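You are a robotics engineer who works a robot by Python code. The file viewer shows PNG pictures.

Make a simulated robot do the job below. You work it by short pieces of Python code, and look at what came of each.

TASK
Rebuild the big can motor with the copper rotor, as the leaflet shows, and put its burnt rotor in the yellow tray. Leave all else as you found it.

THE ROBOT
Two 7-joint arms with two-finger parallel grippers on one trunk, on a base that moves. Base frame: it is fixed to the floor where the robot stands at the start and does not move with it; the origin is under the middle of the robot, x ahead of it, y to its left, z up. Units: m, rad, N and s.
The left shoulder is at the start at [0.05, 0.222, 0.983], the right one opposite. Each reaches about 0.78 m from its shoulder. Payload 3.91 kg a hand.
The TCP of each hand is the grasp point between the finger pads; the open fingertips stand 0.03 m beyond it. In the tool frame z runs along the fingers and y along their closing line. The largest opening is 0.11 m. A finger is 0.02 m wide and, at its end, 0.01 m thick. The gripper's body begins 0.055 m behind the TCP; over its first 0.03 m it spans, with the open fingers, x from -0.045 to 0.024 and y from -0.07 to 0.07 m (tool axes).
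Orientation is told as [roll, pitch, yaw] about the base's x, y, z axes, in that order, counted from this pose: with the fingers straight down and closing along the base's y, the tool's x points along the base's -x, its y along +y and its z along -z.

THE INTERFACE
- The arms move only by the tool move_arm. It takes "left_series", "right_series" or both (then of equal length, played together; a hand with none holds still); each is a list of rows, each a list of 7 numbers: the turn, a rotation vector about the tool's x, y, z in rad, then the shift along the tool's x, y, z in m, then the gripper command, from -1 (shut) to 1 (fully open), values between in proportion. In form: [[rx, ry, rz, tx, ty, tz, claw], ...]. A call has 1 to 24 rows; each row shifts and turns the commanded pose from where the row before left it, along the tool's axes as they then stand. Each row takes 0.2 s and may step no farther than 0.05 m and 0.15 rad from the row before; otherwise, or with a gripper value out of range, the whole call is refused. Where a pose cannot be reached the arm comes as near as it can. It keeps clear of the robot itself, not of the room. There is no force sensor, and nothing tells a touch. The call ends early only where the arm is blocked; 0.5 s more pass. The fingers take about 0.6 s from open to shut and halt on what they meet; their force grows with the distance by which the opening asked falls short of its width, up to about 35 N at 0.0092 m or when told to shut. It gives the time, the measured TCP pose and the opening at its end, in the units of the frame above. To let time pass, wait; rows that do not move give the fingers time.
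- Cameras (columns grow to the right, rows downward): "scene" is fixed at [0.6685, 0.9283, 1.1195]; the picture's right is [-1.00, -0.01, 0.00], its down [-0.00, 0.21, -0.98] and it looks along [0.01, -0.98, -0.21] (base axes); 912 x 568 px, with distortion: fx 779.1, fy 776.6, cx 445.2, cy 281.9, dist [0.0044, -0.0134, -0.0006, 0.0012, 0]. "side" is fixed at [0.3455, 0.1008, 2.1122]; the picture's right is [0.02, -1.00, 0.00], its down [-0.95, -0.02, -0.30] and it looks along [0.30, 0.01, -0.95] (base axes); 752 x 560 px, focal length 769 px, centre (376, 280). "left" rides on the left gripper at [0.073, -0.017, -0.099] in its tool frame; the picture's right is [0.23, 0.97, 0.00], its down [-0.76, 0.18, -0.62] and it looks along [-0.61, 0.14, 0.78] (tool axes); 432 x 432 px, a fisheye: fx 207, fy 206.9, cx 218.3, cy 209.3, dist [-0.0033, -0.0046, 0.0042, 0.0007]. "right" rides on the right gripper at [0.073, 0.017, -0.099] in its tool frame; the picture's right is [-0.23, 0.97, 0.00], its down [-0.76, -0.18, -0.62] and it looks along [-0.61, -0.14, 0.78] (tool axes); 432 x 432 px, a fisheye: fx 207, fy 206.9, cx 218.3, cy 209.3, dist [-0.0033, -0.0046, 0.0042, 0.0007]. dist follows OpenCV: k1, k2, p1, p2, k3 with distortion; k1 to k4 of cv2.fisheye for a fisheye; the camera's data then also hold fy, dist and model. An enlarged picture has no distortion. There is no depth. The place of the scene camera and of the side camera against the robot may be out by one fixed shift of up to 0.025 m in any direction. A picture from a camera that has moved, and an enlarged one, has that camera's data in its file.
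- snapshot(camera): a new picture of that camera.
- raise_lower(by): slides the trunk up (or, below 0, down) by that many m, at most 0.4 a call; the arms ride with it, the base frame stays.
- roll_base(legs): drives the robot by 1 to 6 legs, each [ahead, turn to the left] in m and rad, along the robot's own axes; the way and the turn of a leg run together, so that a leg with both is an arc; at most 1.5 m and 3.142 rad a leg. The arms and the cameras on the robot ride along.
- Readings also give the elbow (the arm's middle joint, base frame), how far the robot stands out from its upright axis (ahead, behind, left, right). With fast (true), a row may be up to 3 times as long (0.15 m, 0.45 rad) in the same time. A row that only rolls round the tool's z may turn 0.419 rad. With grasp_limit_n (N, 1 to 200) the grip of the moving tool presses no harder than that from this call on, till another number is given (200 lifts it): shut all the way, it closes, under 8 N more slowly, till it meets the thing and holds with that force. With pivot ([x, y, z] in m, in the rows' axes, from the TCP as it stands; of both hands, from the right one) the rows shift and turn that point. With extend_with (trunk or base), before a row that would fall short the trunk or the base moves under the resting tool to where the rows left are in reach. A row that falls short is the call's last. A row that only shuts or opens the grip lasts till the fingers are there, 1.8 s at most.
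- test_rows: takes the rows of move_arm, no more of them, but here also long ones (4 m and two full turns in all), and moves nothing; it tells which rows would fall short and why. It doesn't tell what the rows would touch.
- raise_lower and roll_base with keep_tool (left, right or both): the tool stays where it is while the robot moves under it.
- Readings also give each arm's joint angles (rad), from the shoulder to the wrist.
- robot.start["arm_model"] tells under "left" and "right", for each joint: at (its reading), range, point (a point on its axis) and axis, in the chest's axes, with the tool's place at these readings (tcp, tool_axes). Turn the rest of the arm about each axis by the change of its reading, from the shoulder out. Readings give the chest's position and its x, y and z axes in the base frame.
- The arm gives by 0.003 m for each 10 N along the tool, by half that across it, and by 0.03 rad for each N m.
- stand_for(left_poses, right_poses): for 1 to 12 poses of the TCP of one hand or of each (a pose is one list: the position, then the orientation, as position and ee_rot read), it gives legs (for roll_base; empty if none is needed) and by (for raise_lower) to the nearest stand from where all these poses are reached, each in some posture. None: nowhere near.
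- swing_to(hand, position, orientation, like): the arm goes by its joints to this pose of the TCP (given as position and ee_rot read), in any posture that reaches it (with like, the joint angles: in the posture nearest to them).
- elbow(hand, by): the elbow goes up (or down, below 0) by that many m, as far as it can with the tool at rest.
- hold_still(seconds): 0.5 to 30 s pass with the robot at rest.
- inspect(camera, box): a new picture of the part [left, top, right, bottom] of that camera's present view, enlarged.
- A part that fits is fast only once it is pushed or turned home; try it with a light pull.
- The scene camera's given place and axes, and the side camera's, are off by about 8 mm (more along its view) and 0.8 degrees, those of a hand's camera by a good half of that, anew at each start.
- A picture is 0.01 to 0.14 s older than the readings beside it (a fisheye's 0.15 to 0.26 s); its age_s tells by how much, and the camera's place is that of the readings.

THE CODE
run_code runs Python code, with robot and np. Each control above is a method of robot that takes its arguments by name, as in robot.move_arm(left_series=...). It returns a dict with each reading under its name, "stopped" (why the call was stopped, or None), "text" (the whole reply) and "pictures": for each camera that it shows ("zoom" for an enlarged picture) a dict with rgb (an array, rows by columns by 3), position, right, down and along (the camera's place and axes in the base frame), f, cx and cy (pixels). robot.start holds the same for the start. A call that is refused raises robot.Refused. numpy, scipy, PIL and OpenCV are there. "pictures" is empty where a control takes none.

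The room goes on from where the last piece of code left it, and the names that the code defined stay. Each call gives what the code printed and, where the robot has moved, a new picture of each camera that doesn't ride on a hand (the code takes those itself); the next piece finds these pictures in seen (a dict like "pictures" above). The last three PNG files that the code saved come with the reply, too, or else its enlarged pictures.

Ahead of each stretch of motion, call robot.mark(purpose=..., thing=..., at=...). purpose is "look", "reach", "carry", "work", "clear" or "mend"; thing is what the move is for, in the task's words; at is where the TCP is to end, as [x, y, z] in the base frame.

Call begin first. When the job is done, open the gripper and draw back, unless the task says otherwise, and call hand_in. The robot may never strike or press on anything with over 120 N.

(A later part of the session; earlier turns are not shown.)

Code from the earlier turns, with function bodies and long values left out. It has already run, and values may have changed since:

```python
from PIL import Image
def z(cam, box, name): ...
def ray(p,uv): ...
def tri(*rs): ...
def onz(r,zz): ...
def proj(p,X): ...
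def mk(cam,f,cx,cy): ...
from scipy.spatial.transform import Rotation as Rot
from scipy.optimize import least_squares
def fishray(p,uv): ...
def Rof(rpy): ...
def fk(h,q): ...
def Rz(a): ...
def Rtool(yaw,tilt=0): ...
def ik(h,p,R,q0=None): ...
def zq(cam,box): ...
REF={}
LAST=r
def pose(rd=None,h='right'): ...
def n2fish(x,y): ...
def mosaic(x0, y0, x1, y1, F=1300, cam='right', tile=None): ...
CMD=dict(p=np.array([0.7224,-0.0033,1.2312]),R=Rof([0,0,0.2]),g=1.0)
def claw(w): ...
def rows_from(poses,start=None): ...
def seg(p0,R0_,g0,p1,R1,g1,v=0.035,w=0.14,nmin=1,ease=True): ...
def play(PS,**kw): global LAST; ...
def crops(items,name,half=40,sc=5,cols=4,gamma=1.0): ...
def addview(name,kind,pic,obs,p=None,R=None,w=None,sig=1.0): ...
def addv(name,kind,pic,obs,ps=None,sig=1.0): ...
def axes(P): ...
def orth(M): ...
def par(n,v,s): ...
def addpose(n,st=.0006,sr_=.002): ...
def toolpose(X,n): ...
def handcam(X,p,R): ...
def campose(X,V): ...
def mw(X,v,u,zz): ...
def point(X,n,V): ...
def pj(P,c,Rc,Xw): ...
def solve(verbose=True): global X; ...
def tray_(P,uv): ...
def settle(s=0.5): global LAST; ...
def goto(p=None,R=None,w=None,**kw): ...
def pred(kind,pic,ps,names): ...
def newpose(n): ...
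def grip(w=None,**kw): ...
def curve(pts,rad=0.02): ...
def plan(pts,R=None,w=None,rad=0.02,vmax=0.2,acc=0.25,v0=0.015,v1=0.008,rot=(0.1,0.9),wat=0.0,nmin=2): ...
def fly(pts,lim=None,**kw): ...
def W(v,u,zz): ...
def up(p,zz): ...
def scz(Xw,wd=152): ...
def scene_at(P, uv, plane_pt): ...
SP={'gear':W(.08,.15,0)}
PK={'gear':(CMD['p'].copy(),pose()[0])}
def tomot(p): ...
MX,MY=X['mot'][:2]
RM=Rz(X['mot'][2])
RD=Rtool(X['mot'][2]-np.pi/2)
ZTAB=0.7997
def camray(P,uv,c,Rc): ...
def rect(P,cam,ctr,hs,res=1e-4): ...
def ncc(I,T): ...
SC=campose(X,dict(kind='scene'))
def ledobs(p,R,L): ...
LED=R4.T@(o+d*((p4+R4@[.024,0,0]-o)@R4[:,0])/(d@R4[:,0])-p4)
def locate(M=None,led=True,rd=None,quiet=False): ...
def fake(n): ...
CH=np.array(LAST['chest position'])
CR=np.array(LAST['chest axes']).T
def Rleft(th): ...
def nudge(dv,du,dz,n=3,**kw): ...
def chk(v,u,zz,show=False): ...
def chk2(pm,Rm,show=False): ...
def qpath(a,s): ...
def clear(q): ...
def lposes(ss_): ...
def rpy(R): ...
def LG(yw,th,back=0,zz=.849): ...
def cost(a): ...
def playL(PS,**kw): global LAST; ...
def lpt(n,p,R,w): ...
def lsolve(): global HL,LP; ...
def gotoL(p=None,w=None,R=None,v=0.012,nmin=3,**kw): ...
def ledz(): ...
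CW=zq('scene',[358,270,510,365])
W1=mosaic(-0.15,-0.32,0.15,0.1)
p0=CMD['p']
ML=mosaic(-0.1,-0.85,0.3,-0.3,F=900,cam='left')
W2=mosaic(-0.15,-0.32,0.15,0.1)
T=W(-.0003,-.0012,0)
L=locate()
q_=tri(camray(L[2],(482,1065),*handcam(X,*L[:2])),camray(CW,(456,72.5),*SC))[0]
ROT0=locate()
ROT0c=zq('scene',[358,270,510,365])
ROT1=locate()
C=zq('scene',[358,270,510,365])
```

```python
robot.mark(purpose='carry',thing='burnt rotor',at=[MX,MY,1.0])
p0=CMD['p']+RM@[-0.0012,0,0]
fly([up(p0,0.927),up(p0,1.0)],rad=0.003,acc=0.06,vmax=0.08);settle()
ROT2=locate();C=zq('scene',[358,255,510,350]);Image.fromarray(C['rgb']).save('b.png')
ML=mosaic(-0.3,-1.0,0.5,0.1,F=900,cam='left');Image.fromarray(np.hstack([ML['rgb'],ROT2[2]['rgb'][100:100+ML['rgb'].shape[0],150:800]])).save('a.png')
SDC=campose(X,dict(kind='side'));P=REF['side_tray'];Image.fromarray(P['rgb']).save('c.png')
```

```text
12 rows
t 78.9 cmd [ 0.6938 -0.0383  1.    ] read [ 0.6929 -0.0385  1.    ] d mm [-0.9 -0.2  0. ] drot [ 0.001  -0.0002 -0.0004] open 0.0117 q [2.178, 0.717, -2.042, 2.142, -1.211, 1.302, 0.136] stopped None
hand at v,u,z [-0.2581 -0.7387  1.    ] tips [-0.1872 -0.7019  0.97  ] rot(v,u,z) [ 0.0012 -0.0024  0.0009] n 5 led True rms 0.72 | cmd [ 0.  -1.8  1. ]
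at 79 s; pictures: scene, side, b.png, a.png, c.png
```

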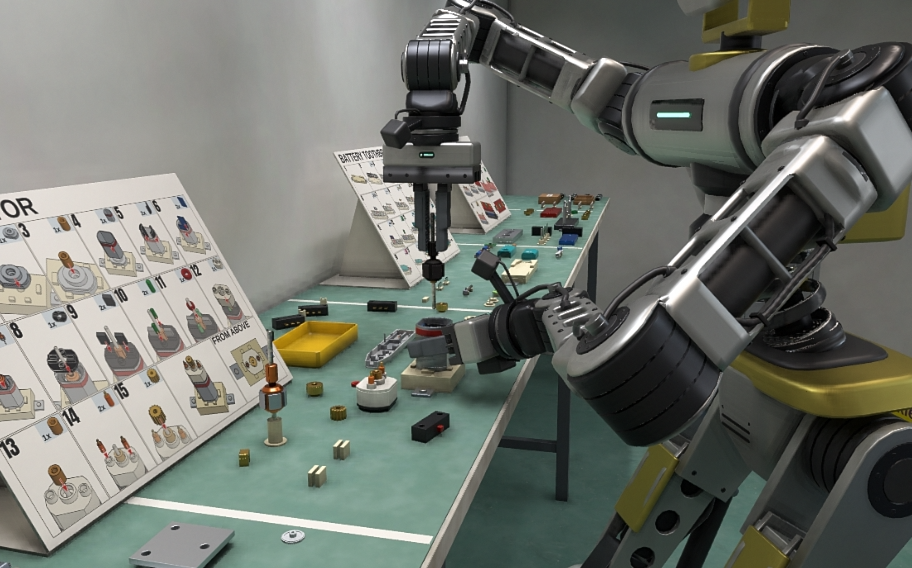

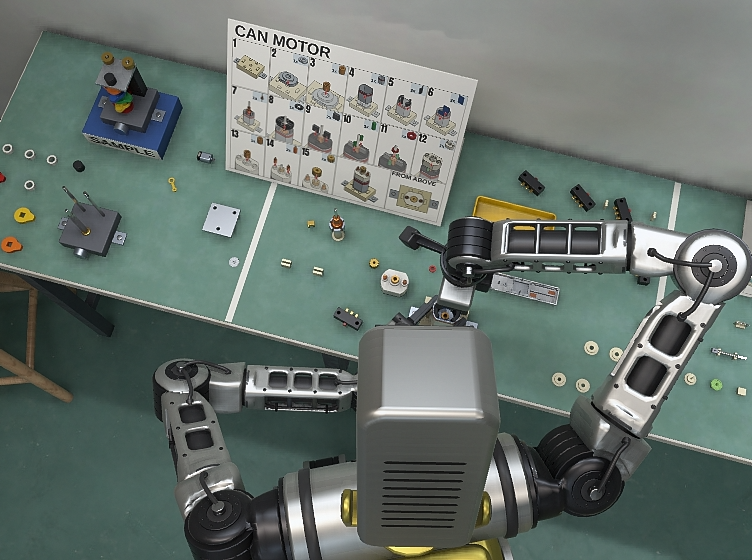

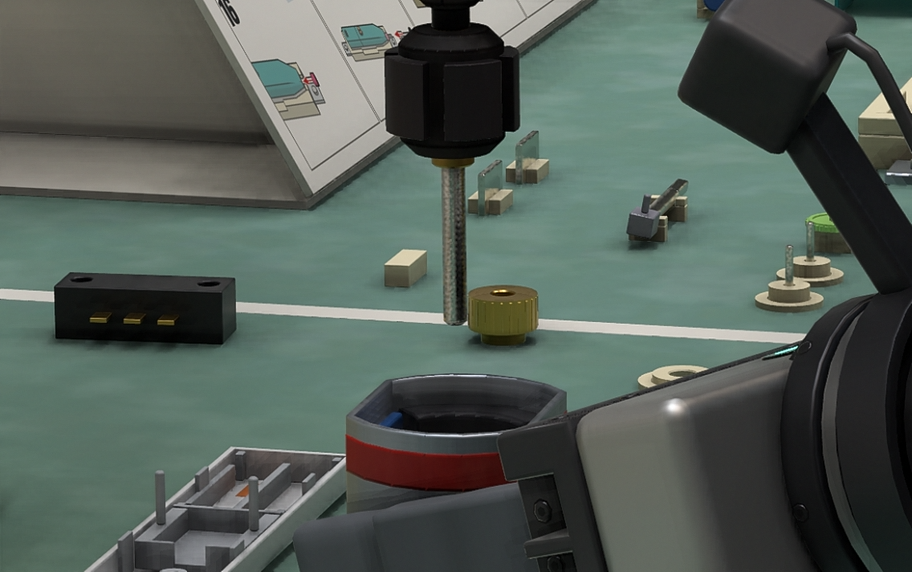

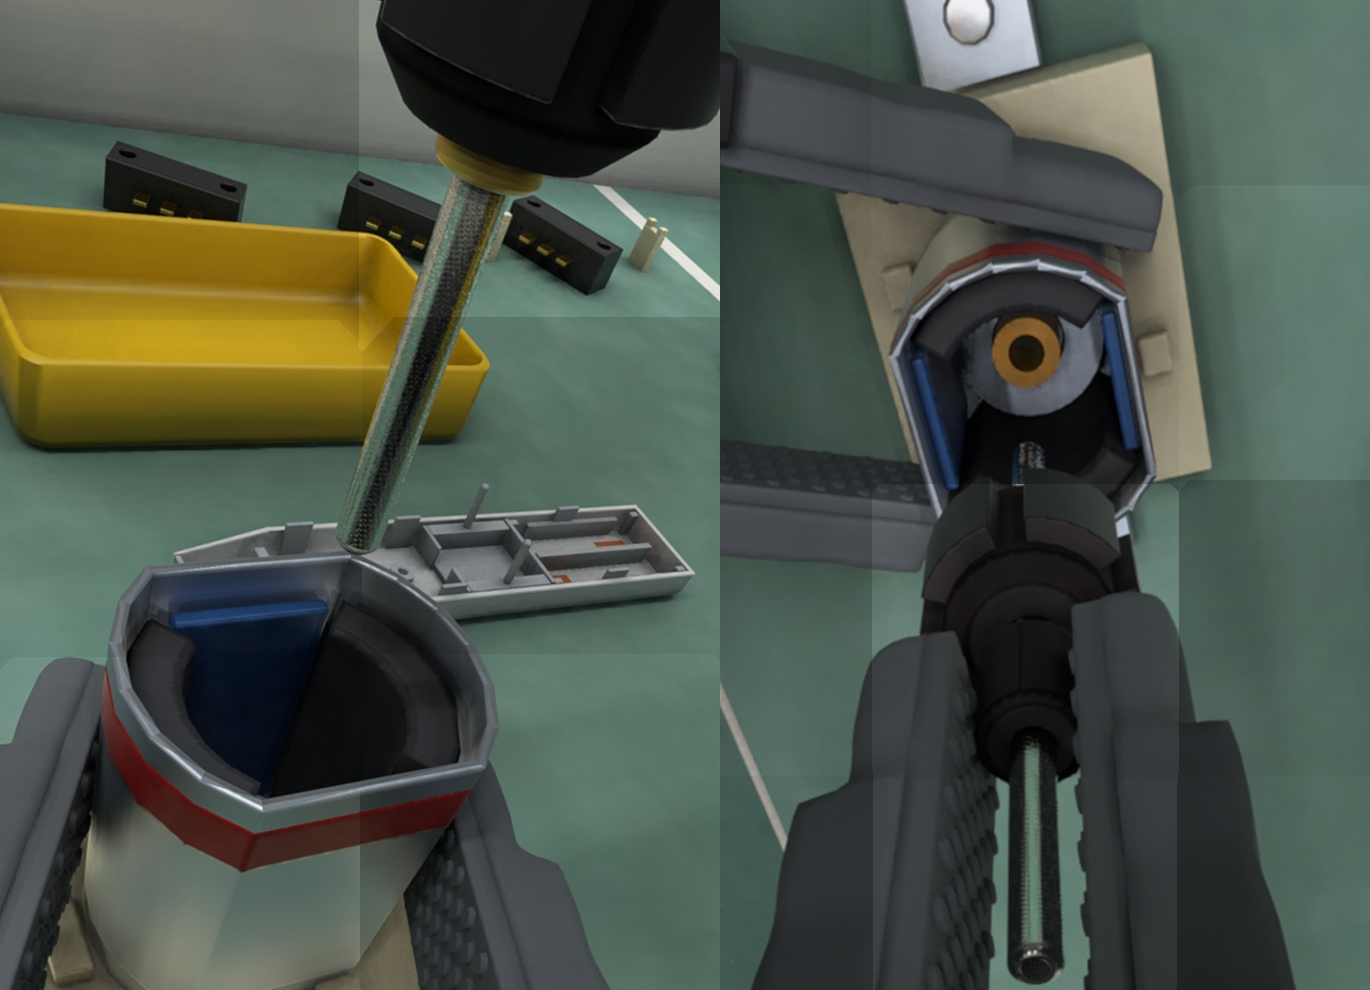

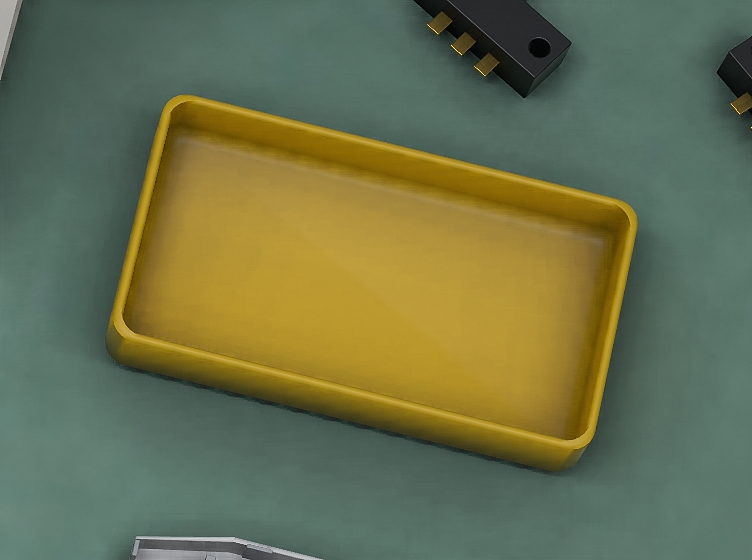

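```python
pR,RR=ROT2[:2];hc=handcam(X,pR,RR)
tip=scene_at(C,(454.5,324),pR);print('tip',tomot(tip),'collar bottom',tomot(scene_at(C,(453,165),pR)))
ROT2c=C;ROT2l=ML
crops([(ROT2[2],(456,452)),(ROT2[2],(458,548)),(ROT2[2],(466,1066))],'a.png',half=40,sc=5,cols=3)
rim=tri(camray(REF['scene_rotor_hi'],(708,182),*SC),camray(P,(114,335),*SDC));print('rim',rim)
for uv in [(170,92),(641,203),(590,453),(108,334)]: print(np.round(tomot(onz(camray(P,uv,*SDC),0.8235)),3))
for n,uv in [('sw',(540,47)),('sw2',(527,96))]: print(n,tomot(onz(camray(P,uv,*SDC),0.815)))
print('switch right',tomot(onz(camray(REF['side_bay'],(678,232),*SDC),0.815)),'knob2',tomot(onz(camray(REF['side_bay'],(682,321),*SDC),0.813)))
```

```text
tip [-0.4344 -0.7387  0.8947] collar bottom [-0.5107 -0.7387  0.9289]
rim (array([ 0.8504, -0.0826,  0.8234]), [0.0008407031550647685, 0.0008407031550646229])
[245.484  -7.076   0.824]
[ 246.546 -156.139    0.824]
[ 161.517 -156.259    0.824]
[161.564  -6.076   0.824]
sw [ 294.7796 -116.7925    0.815 ]
sw2 [ 277.162  -116.0515    0.815 ]
switch right [ 183.1372 -329.9305    0.815 ] knob2 [  81.4513 -350.4409    0.813 ]
at 79 s; pictures: a.png
```

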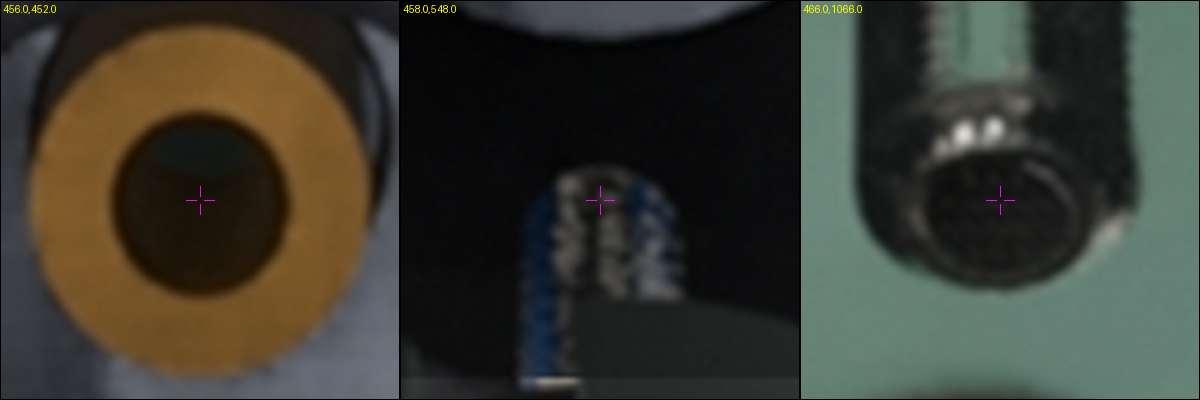

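```python
BUSH=onz(camray(ROT2[2],(456,452.7),*hc),0.841);print('bushing',tomot(BUSH))
def plan_piv(pts,piv,R,**kw):
    keep=CMD['p'].copy();piv=np.array(piv);CMD['p']=keep+CMD['R']@piv
    try: PS=plan(pts,R=R,**kw)
    finally: CMD['p']=keep
    return [(p-Rr@piv,Rr,g) for p,Rr,g in PS]
def maxstep(PS): a=np.array(rows_from(PS));return np.linalg.norm(a[:,:3],axis=1).max(),np.linalg.norm(a[:,3:6],axis=1).max()
RT=Rtool(X['mot'][2]-np.pi/2,np.radians(65));print(RM.T@RT[:,2])
PS=plan_piv([W(.05,-.005,.915),W(.204,-.020,.89),W(.204,-.020,.8075)],[0,0,.1053],RT,rad=[.03,.05],rot=(0.04,0.8),vmax=.16,acc=.22)
print(len(PS),maxstep(PS),robot.test_rows(right_series=rows_from(PS))['text'])
for p_,R_,g in PS: print(np.round(tomot(p_),3),np.round(tomot(p_+R_@[0,0,.1053]),3))
print(ik('right',CR.T@(PS[-1][0]-CH),CR.T@RT,np.array([1,1,-1.2,1.5,-1,1,-1.2])))
```

```text
bushing [-0.954  -0.3803  0.841 ]
[ 0.      0.9063 -0.4226]
16 (np.float64(0.13897777254984336), np.float64(0.032998274062616864)) every row is in reach
[ 4.866 -2.111  1.002] [ 4.866 -2.111  0.897]
[14.985 -5.687  1.006] [14.984 -2.759  0.901]
[ 30.488 -16.132   1.011] [30.484 -3.773  0.907]
[ 52.254 -30.271   1.013] [52.247 -5.423  0.911]
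[ 77.776 -46.474   1.008] [77.767 -7.707  0.91 ]
[103.059 -62.124   0.998] [103.049 -10.167   0.906]
[128.336 -76.773   0.986] [128.326 -12.629   0.902]
[153.611 -90.185   0.972] [153.603 -15.091   0.898]
[ 177.873 -102.035    0.953] [177.867 -17.455   0.891]
[ 195.058 -110.961    0.927] [195.055 -19.129   0.875]
[ 202.368 -115.275    0.901] [202.368 -19.841   0.856]
[ 204.    -115.434    0.884] [204.   -20.     0.84]
[ 204.    -115.434    0.871] [204.    -20.      0.827]
[ 204.    -115.434    0.861] [204.    -20.      0.817]
[ 204.    -115.434    0.855] [204.    -20.      0.811]
[ 204.    -115.434    0.852] [204.    -20.      0.808]
(array([ 0.501 ,  1.0886, -0.6934,  1.2825, -0.7422,  1.0441, -1.6028]), np.float64(2.891574278724489e-07), np.float64(0.9630585158421097))
at 79 s; pictures: scene, side
```

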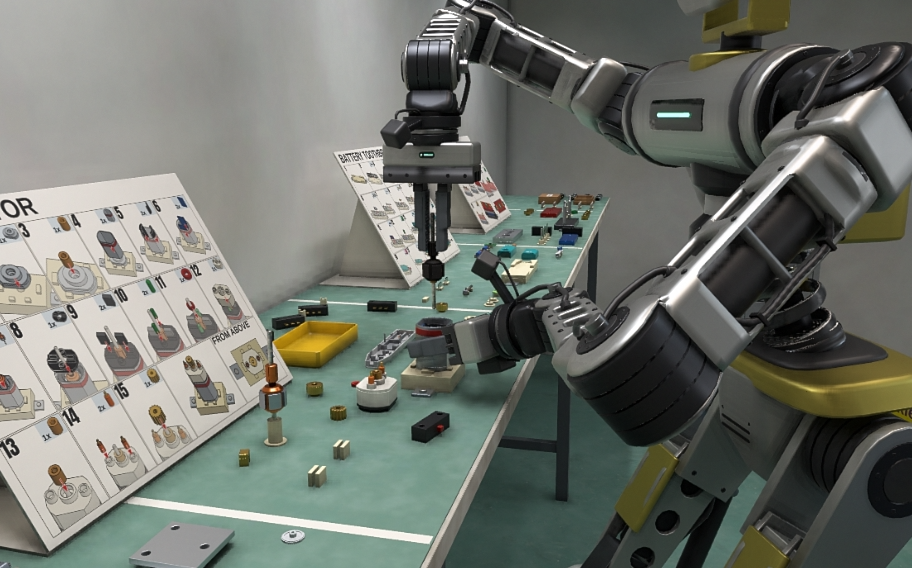

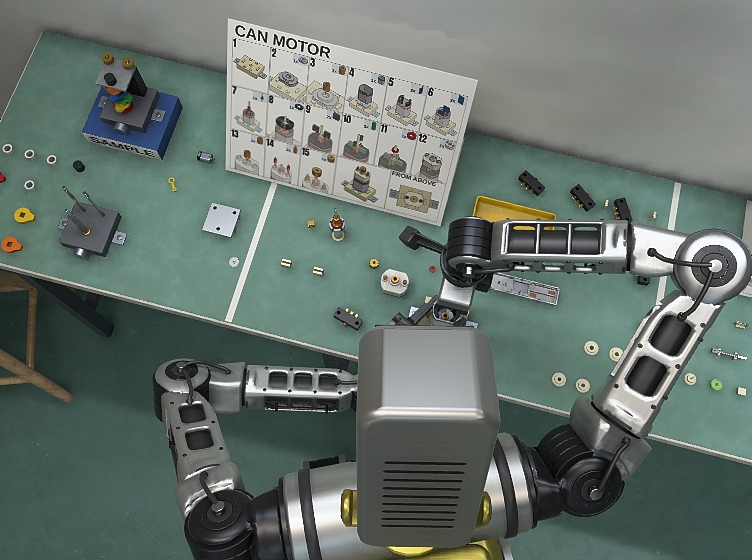

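```python
robot.mark(purpose='carry',thing='burnt rotor',at=[float(a) for a in PS[-1][0]])
r=play(PS,grasp_limit_n=33);settle();print(LAST['right_position'],LAST['right_elbow'])
p_,R_=pose();print('tip by reading',tomot(p_+R_@[0,0,.1053]))
C=scz(W(.204,-.06,.83));ML=mosaic(-0.6,-0.95,0.2,-0.35,F=1100,cam='left');S=zq('side',[450,180,575,274])
Image.fromarray(C['rgb']).save('a.png');Image.fromarray(ML['rgb']).save('b.png');Image.fromarray(S['rgb']).save('c.png')
```

```text
t 83.1 cmd [ 0.865  -0.1971  0.852 ] read [ 0.8636 -0.1964  0.8531] d mm [-1.4  0.7  1.1] drot [-0.0016 -0.0005  0.0004] open 0.0114 q [1.262, 1.192, -1.855, 1.286, -0.077, 0.902, -1.984] stopped None
[0.8635, -0.1964, 0.8532] [0.5826, -0.4122, 1.0927]
tip by reading [202.3916 -19.768    0.8086]
at 84 s; pictures: scene, side, a.png, b.png, c.png
```

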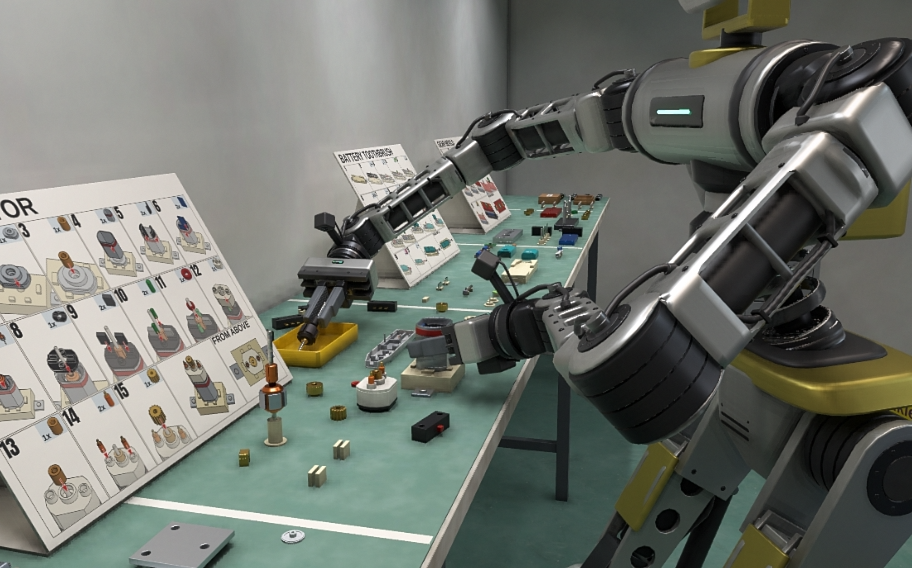

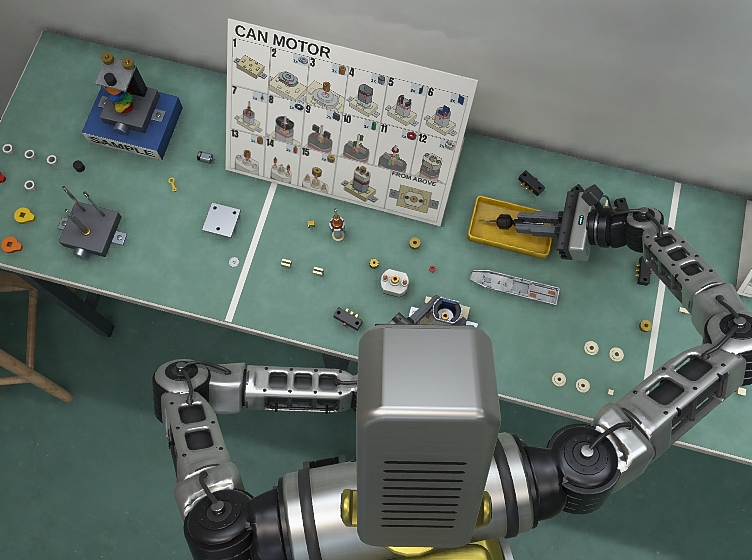

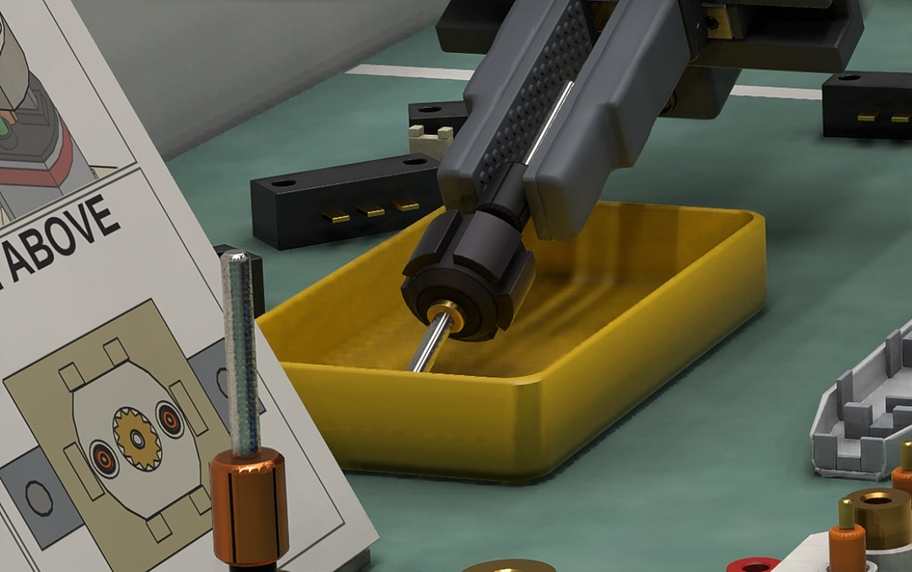

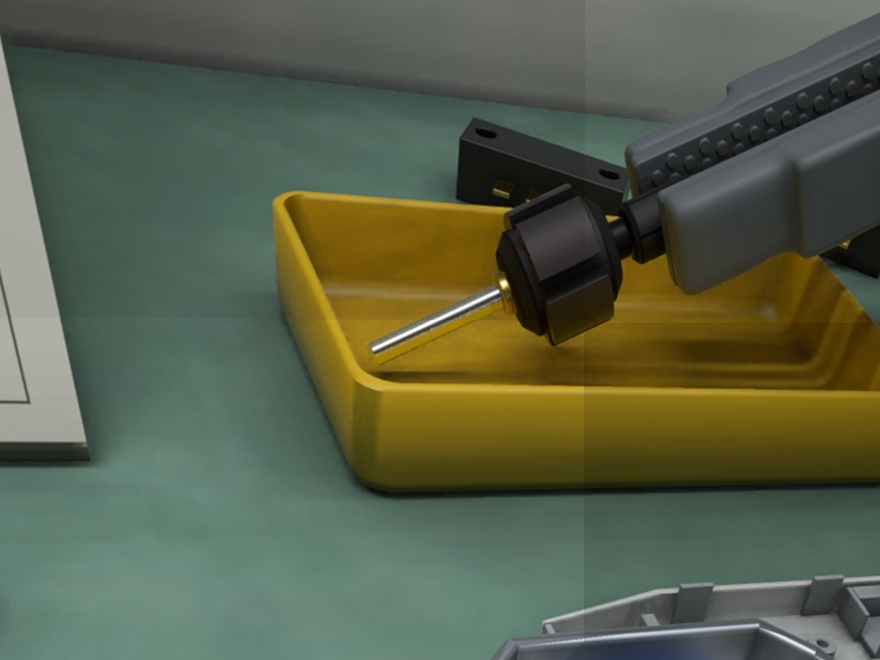

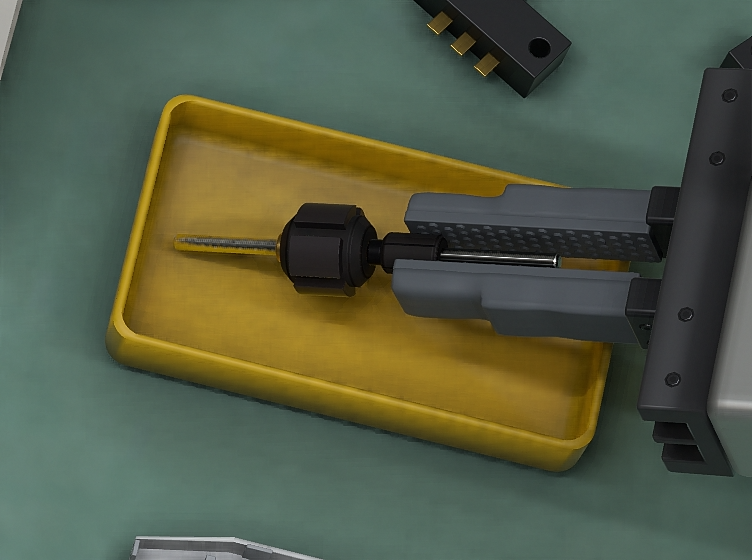

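```python
goto(CMD['p']+[0,0,-0.003],nmin=3)
robot.mark(purpose='clear',thing='burnt rotor',at=list(CMD['p']))
grip(0.026);settle(1.0)
ML=mosaic(-0.6,-0.95,0.3,-0.35,F=1100,cam='left');S=zq('side',[450,180,575,274])
Image.fromarray(ML['rgb']).save('b.png');Image.fromarray(S['rgb']).save('c.png')
```

```text
t 85.2 cmd [ 0.865  -0.1971  0.849 ] read [ 0.8634 -0.1967  0.8493] d mm [-1.6  0.4  0.3] drot [ 0.0032 -0.0017  0.0004] open 0.0114 q [1.243, 1.185, -1.848, 1.274, -0.063, 0.908, -2.004] stopped None
t 85.8 cmd [ 0.865  -0.1971  0.849 ] read [ 0.8633 -0.1969  0.8491] d mm [-1.7  0.2  0.1] drot [ 0.0023 -0.0014  0.0004] open 0.0266 q [1.243, 1.185, -1.848, 1.272, -0.063, 0.908, -2.005] stopped None
at 87 s; pictures: scene, side, b.png, c.png
```

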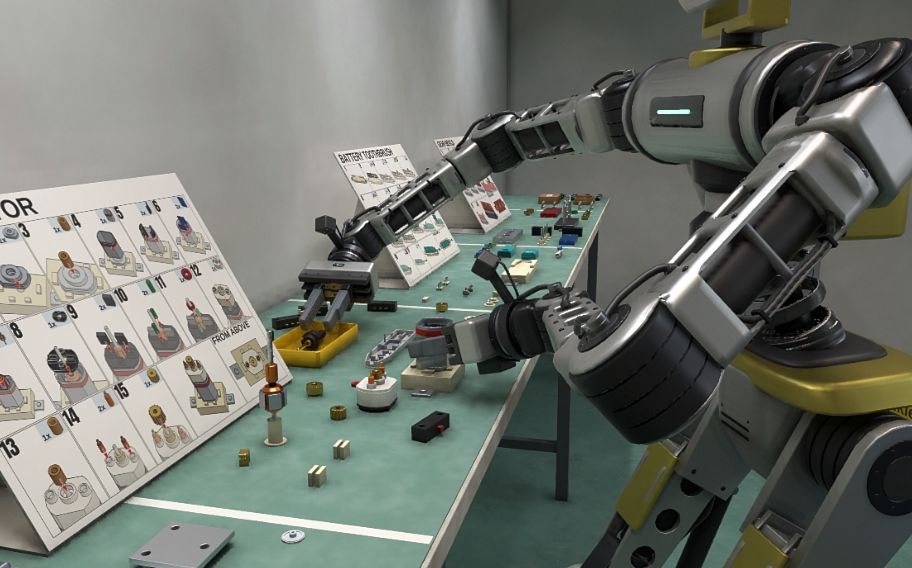

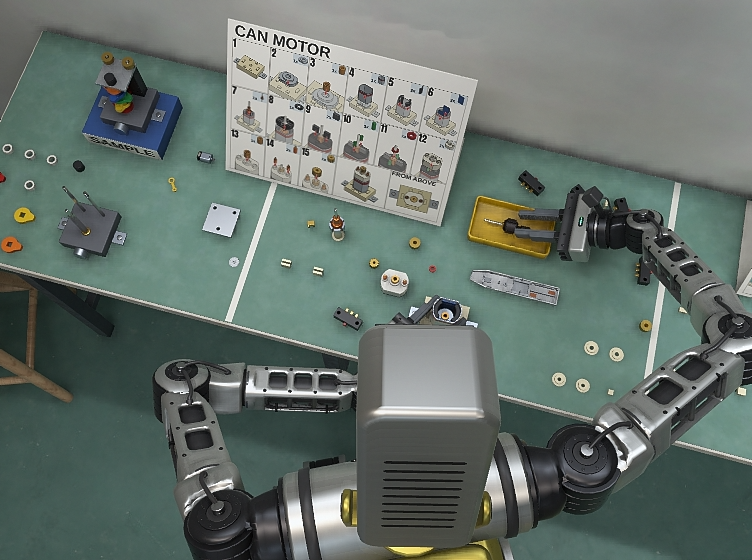

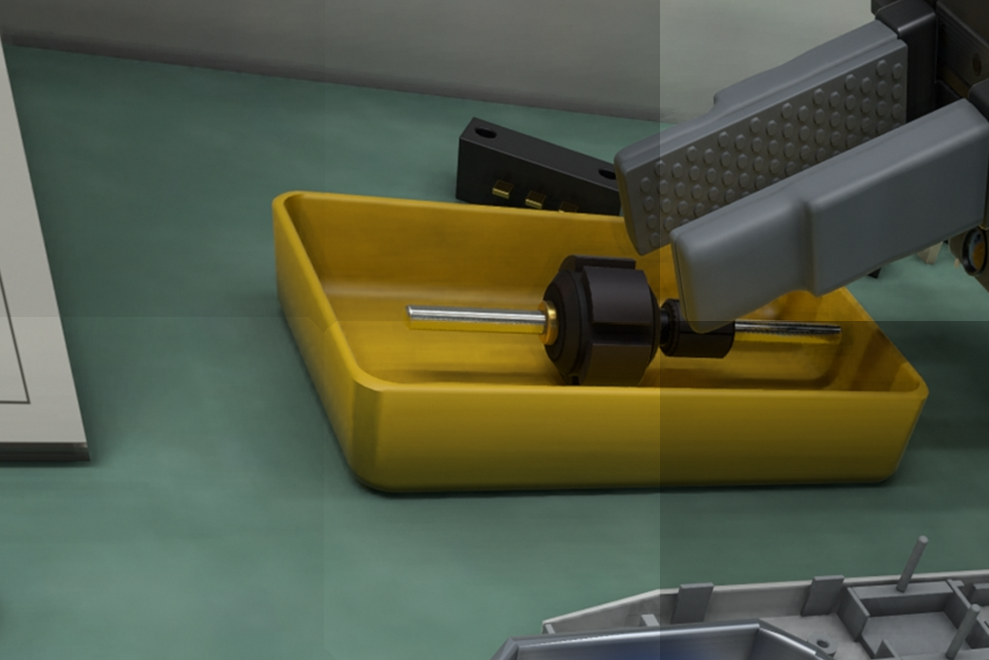

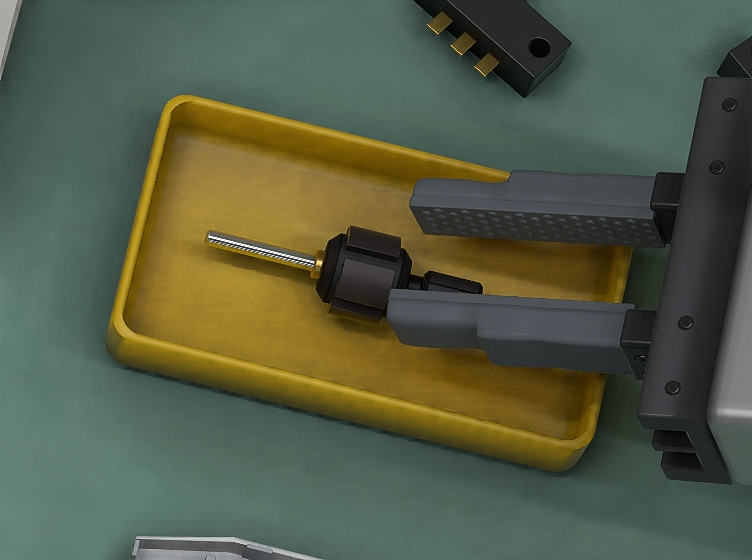

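```python
NR=X['rtop'].copy();print(tomot(NR))
T=NR+RM@[0.0005,-0.001,0]
PS=plan([W(.200,-.122,.905),W(.115,-.01,.985),up(T+RM@[0,-.03,0],0.99),up(T,0.972),up(T,0.905)],R=RD,rad=[.03,.06,.03,.012],rot=(0.04,0.5),vmax=.22,acc=.3)
t=robot.test_rows(right_series=rows_from(PS))['text'];print(len(PS),maxstep(PS),t)
for p_,R_,g in PS: print(np.round(tomot(p_+R_@[0,0,.03]),3),'cam',np.round(tomot(p_+R_@[.1,.03,-.11]),3))
```

```text
[110.7785 225.3435   0.9213]
24 (np.float64(0.14205258793277042), np.float64(0.02935647005023744)) every row is in reach
[203.668 -88.79    0.841] cam [ 233.668 -173.411    0.991]
[202.96  -89.952   0.851] cam [ 232.96  -174.573    1.001]
[201.811 -92.262   0.865] cam [ 231.811 -169.791    1.018]
[197.528 -91.758   0.882] cam [ 227.528 -153.544    1.043]
[186.234 -81.066   0.898] cam [ 216.234 -122.184    1.065]
[170.854 -63.821   0.91 ] cam [200.854 -80.907   1.081]
[155.429 -46.889   0.922] cam [185.429 -39.566   1.094]
[140.275 -29.924   0.934] cam [170.275   1.661   1.103]
[127.668 -10.285   0.944] cam [157.668  44.925   1.107]
[118.995  12.295   0.952] cam [148.995  90.018   1.105]
[114.601  36.698   0.956] cam [144.601 135.369   1.097]
[113.621  65.72    0.957] cam [143.621 165.72    1.097]
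[113.087  95.063   0.958] cam [143.087 195.063   1.098]
[112.552 124.406   0.958] cam [142.552 224.406   1.098]
[112.018 153.749   0.959] cam [142.018 253.749   1.099]
[111.532 181.984   0.959] cam [141.532 281.984   1.099]
[111.285 206.207   0.953] cam [141.285 306.207   1.093]
[111.279 222.601   0.939] cam [141.279 322.601   1.079]
[111.279 224.343   0.92 ] cam [141.279 324.343   1.06 ]
[111.279 224.343   0.905] cam [141.279 324.343   1.045]
[111.279 224.343   0.893] cam [141.279 324.343   1.033]
[111.279 224.343   0.884] cam [141.279 324.343   1.024]
[111.279 224.343   0.878] cam [141.279 324.343   1.018]
[111.279 224.343   0.875] cam [141.279 324.343   1.015]
at 87 s; pictures: scene, side
```

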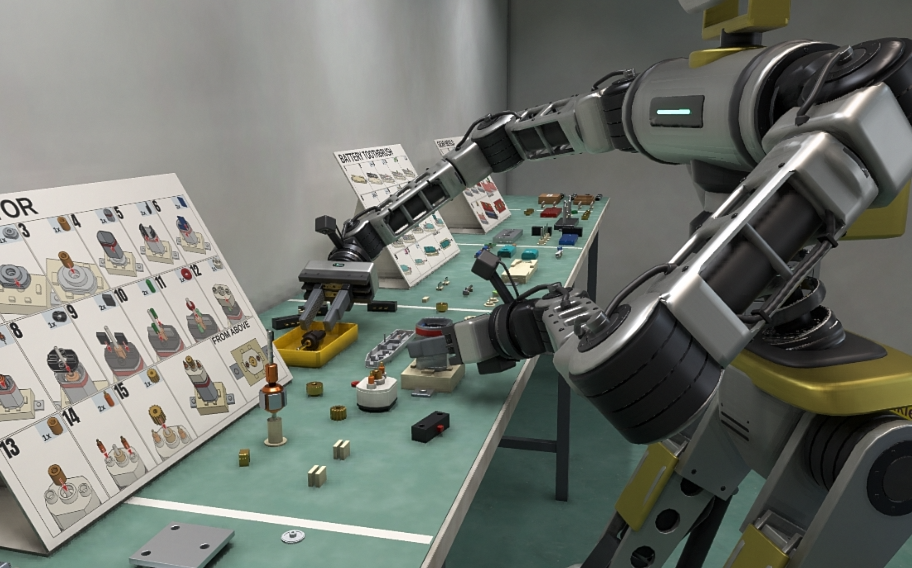

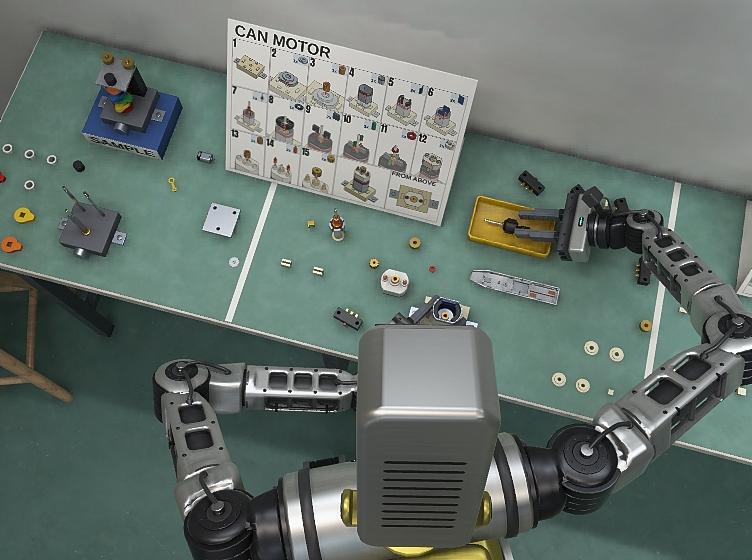

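```python
robot.mark(purpose='reach',thing='copper rotor',at=[float(a) for a in PS[-1][0]])
play(PS);settle();q=ledz()
N0=mosaic(-0.2,-0.4,0.2,0.15);C=zq('scene',[200,322,352,417])
Image.fromarray(C['rgb']).save('b.png');Image.fromarray(np.hstack([N0['rgb'],ROT0[2]['rgb'][455:455+N0['rgb'].shape[0],195:715]])).save('a.png')
```

```text
t 92.5 cmd [0.8555 0.155  0.905 ] read [0.8555 0.154  0.9064] d mm [ 0.  -1.   1.4] drot [ 0.0056  0.0017 -0.0008] open 0.0266 q [1.716, -0.089, -2.082, 0.829, -1.091, 1.297, -0.316] stopped None
by LED [113.3444 223.4207   0.9053] reading [111.3091 223.4207   0.9062] cmd [111.2785 224.3435   0.905 ]
at 93 s; pictures: scene, side, b.png, a.png
```

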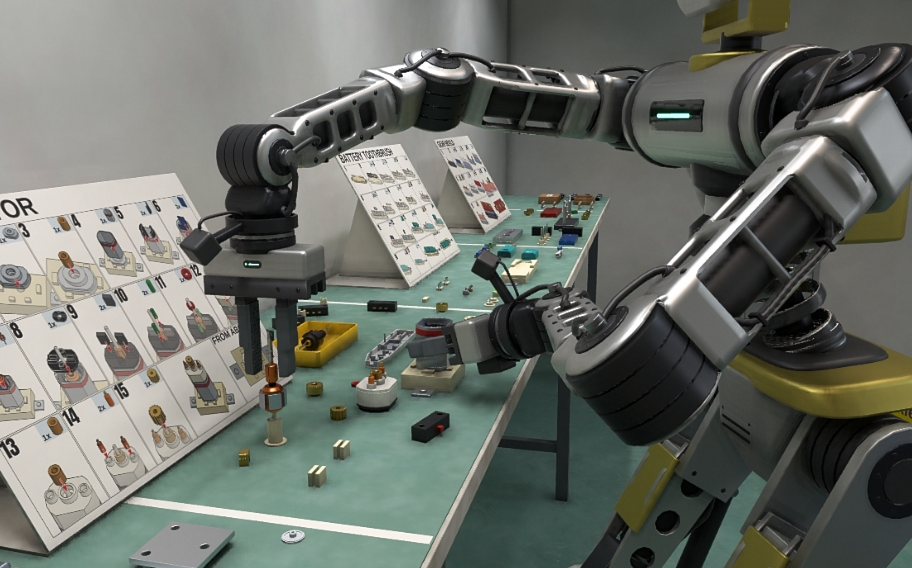

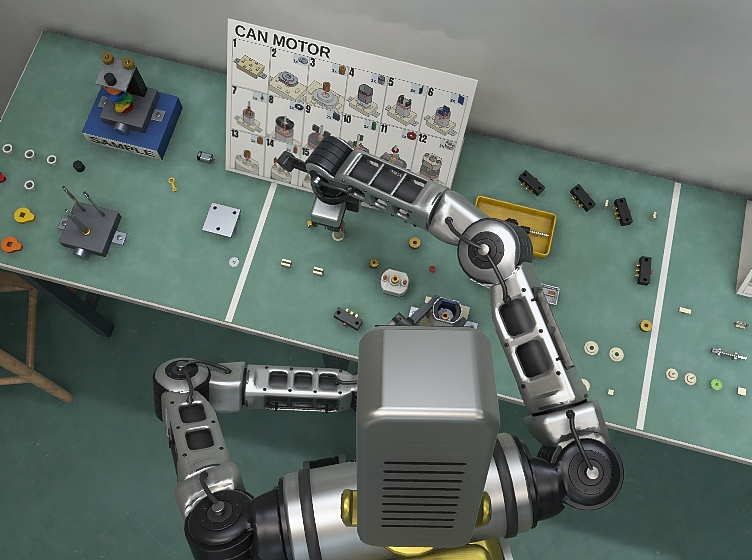

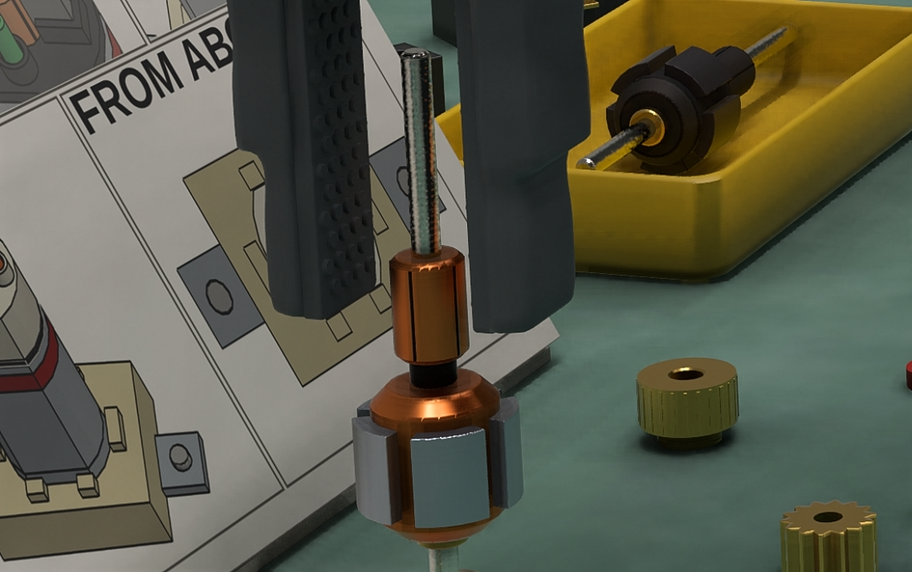

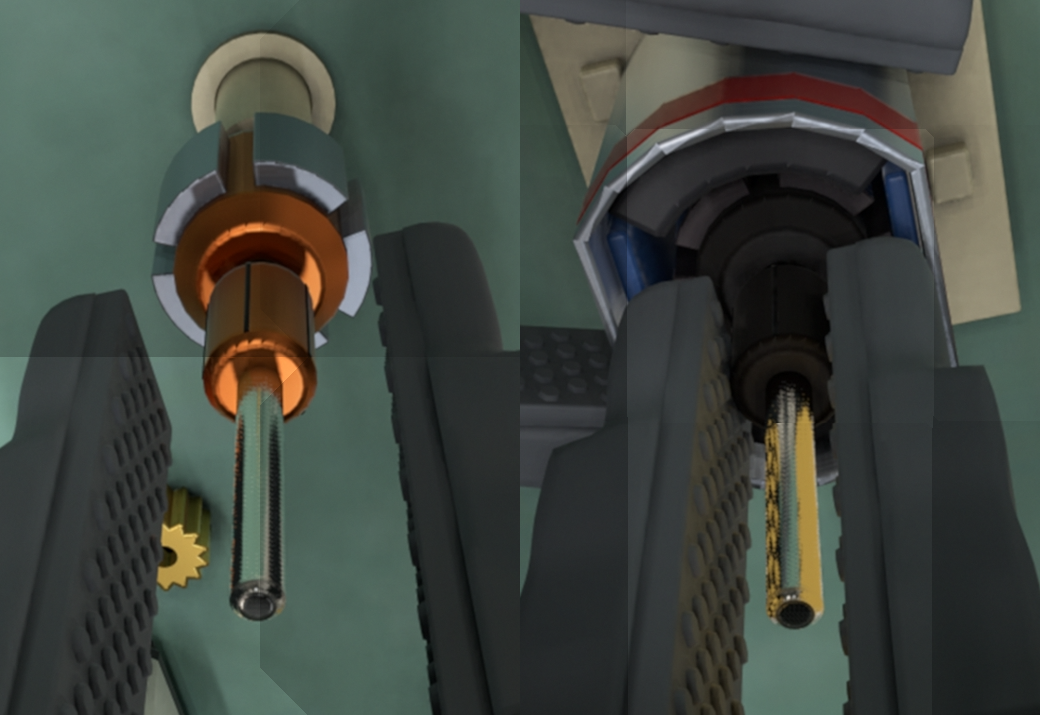

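```python
def fpt(n,w): a,b,dw=X['fing'];return np.array([a*(1 if n[2]=='f' else -1),(w/2+dw)*(1 if n[1]=='R' else -1),b])
def relfit(Cs,fobs,pts,prior):
    # pts: list of (hand pic, uv, scene uv); returns tool pose and points in the tool frame
    p0_,R0r=pose();lo=ledobs(p0_,R0r,LED);w=LAST['right_opening']
    def f(x):
        p=p0_+x[:3];R=Rot.from_rotvec(x[3:6]).as_matrix()@R0r;r_=[x[:3]/.001,x[3:6]/.001]
        if lo: r_.append(pj(lo[0],*SC,p+R@LED)-lo[1])
        for n,uv in fobs.items(): r_.append(pj(Cs,*SC,p+R@fpt(n,w))-uv)
        for i,(M,uh,us) in enumerate(pts):
            Q=prior[i]+x[6+3*i:9+3*i];r_+=[pj(M,*handcam(X,p,R),Q)-uh,pj(Cs,*SC,Q)-us]
        return np.concatenate(r_)
    s=least_squares(f,np.zeros(6+3*len(pts)),x_scale=.001);p=p0_+s.x[:3];R=Rot.from_rotvec(s.x[3:6]).as_matrix()@R0r
    print('res',np.round(s.fun[6:],1),'tool',tomot(p),'rot',RM.T@Rot.from_matrix(R@RD.T).as_rotvec())
    out=[]
    for i in range(len(pts)): Q=prior[i]+s.x[6+3*i:9+3*i];out.append(Q);print('pt',tomot(Q),'in tool mm',R.T@(Q-p)*1e3)
    return p,R,out
crops([(C,(327,319),.6),(C,(377,285),.6),(C,(472,331),.6),(N0,(257,604)),(N0,(263,102)),(REF['scene_rotor_lo'],(453,459))],'a.png',half=20,sc=5,cols=6)
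p_,R_,Q=relfit(C,dict(fRf=(327,319),fRb=(377,285),fLf=(472,331)),[(N0,(257,604),(415.5,50.5))],[NR])
print('stand foot',tomot(onz(camray(N0,(263,101),*handcam(X,p_,R_)),ZTAB+.002)),tomot(scene_at(REF['scene_rotor_lo'],(453.5,457),Q[0])))
```

```text
res [ 2.   0.9 -4.7 -0.2 -0.7 -1.1  3.9 -0.2 -0.2  0.3 -0.5  0.4] tool [112.2633 224.496    0.9054] rot [ 0.0047  0.0043 -0.0014]
pt [111.3565 224.5012   0.921 ] in tool mm [  0.0776  -0.9748 -15.6448]
stand foot [111.2729 225.3544   0.8017] [111.3919 224.5012   0.8002]
at 93 s; pictures: a.png
```

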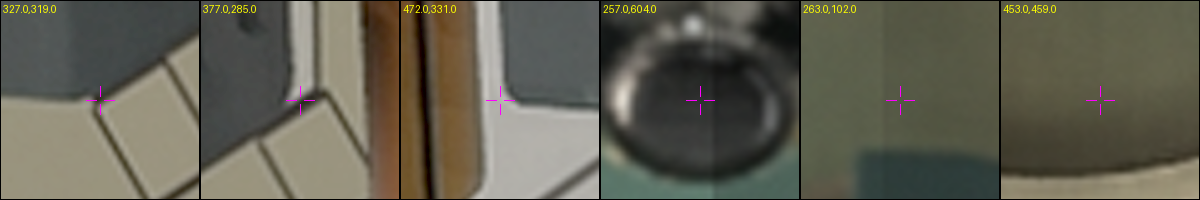

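```python
p_,R_,Q=relfit(C,dict(fRf=(322,319),fRb=(375,285),fLf=(473.5,331.5)),[(N0,(256.6,606),(415.5,50.5))],[NR])
nudge(-0.8,0,-1.4)
robot.mark(purpose='work',thing='copper rotor',at=list(up(NR,0.912)))
grip(grasp_limit_n=30)
C0=zq('scene',[200,345,352,455])
nudge(0,0,7,n=4);ledz()
N1=mosaic(-0.2,-0.4,0.2,0.15);C=zq('scene',[200,345,352,455])
Image.fromarray(np.hstack([C0['rgb'][:,280:640],C['rgb'][:,280:640],N1['rgb'][80:652]])).save('b.png')
```

```text
res [ 1.   0.7 -1.2  0.  -0.2 -0.9  1.  -0.4 -0.2  0.3 -0.5  0.4] tool [112.2826 224.9343   0.9055] rot [ 0.005   0.0036 -0.001 ]
pt [111.2661 224.6725   0.9211] in tool mm [ -0.1848  -1.0726 -15.5978]
t 94.0 cmd [0.8547 0.1552 0.9036] read [0.8536 0.1558 0.9056] d mm [-1.1  0.6  2. ] drot [ 0.0056  0.0017 -0.0008] open 0.0266 q [1.721, -0.082, -2.082, 0.85, -1.094, 1.29, -0.304] stopped None
t 95.5 cmd [0.8547 0.1552 0.9036] read [0.8537 0.1554 0.9048] d mm [-1.   0.2  1.2] drot [-0.0036  0.0019 -0.0008] open 0.0116 q [1.717, -0.091, -2.084, 0.836, -1.096, 1.299, -0.307] stopped None
t 96.6 cmd [0.8547 0.1552 0.9106] read [0.8537 0.1543 0.9114] d mm [-1.  -0.9  0.8] drot [0.0002 0.001  0.0002] open 0.0116 q [1.73, -0.084, -2.079, 0.848, -1.093, 1.304, -0.304] stopped None
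by LED [111.0959 223.2356   0.9107] reading [109.7073 223.2356   0.9115] cmd [110.4785 224.3435   0.9106]
at 97 s; pictures: scene, side, b.png
```

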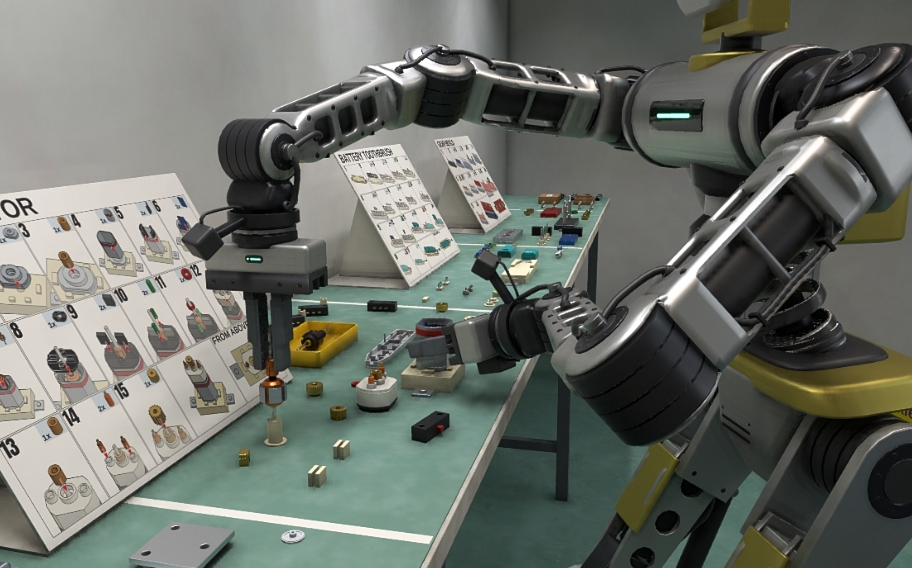

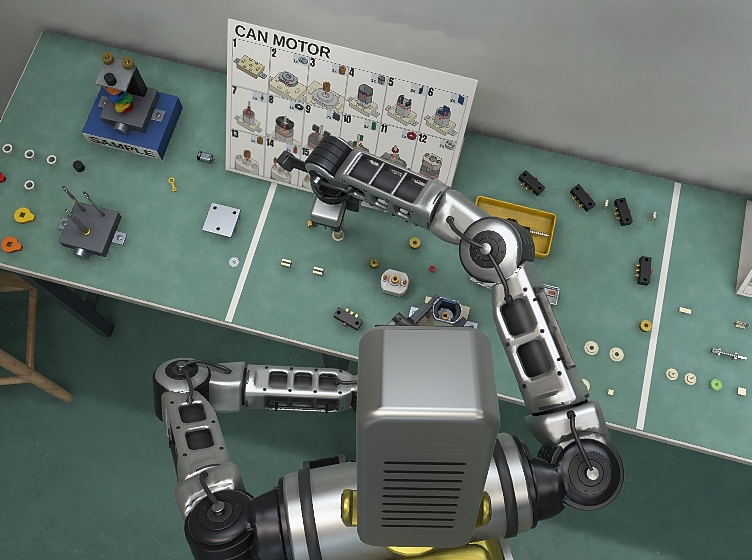

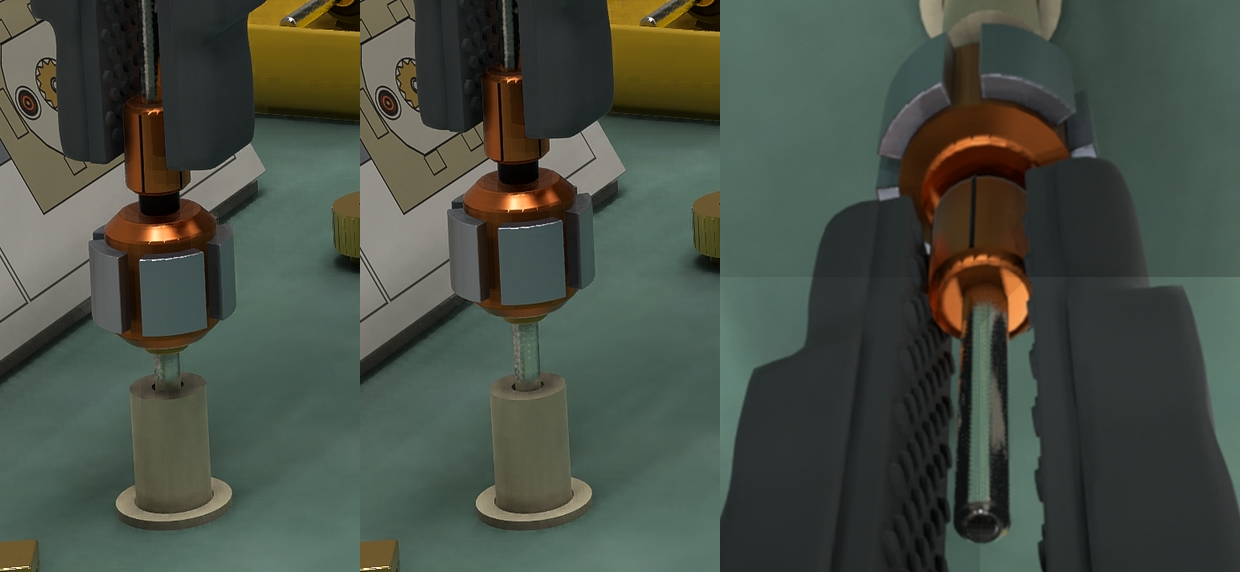

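```python
T=BUSH+RM@[0.0005,-0.001,0]
robot.mark(purpose='carry',thing='copper rotor',at=list(up(T,0.912)))
p0=CMD['p']
PS=plan([up(p0,0.975),up(T+RM@[.012,.025,0],1.01),up(T,1.005),up(T,0.992)],rad=[.03,.03,.006],acc=.12,vmax=.18)
for p_,R_,g in PS: print(np.round(tomot(p_+R_@[0,0,.1057]),3),end=' ')
play(PS);settle()
NR1=locate();C=zq('scene',[358,255,510,350]);Cb=zq('scene',[358,205,510,300]);Image.fromarray(np.vstack([Cb['rgb'][:300,250:650],C['rgb'][:,250:650]])).save('b.png')
ML=mosaic(-0.3,-1.0,0.5,0.1,F=900,cam='left');Image.fromarray(np.hstack([ML['rgb'],NR1[2]['rgb'][100:100+ML['rgb'].shape[0],150:800]])).save('a.png')
```

```text
[110.479 224.343   0.81 ] [110.479 224.343   0.82 ] [110.479 224.343   0.835] [109.495 222.349   0.854] [102.482 208.119   0.871] [ 90.15  183.098   0.876] [ 75.942 154.273   0.882] [ 62.436 126.87    0.886] [ 50.15  101.943   0.891] [39.085 79.493  0.895] [29.241 59.52   0.898] [20.613 42.007  0.901] [13.184 26.859  0.903] [ 7.004 14.146  0.902] [2.154 4.053 0.9  ] [-0.391 -1.249  0.895] [-0.454 -1.38   0.889] [-0.454 -1.38   0.886] t 101.2 cmd [ 0.6934 -0.0378  0.992 ] read [ 0.691  -0.0369  0.9922] d mm [-2.4  0.9  0.2] drot [0.0002 0.001  0.0002] open 0.0116 q [2.278, 0.661, -2.185, 2.15, -1.162, 1.187, 0.108] stopped None
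hand at v,u,z [-1.4966 -1.3817  0.9916] tips [-1.5029 -1.3783  0.9616] rot(v,u,z) [0.0001 0.0002 0.0004] n 5 led True rms 0.53 | cmd [-0.454  -1.3803  0.992 ]
at 102 s; pictures: scene, side, b.png, a.png
```

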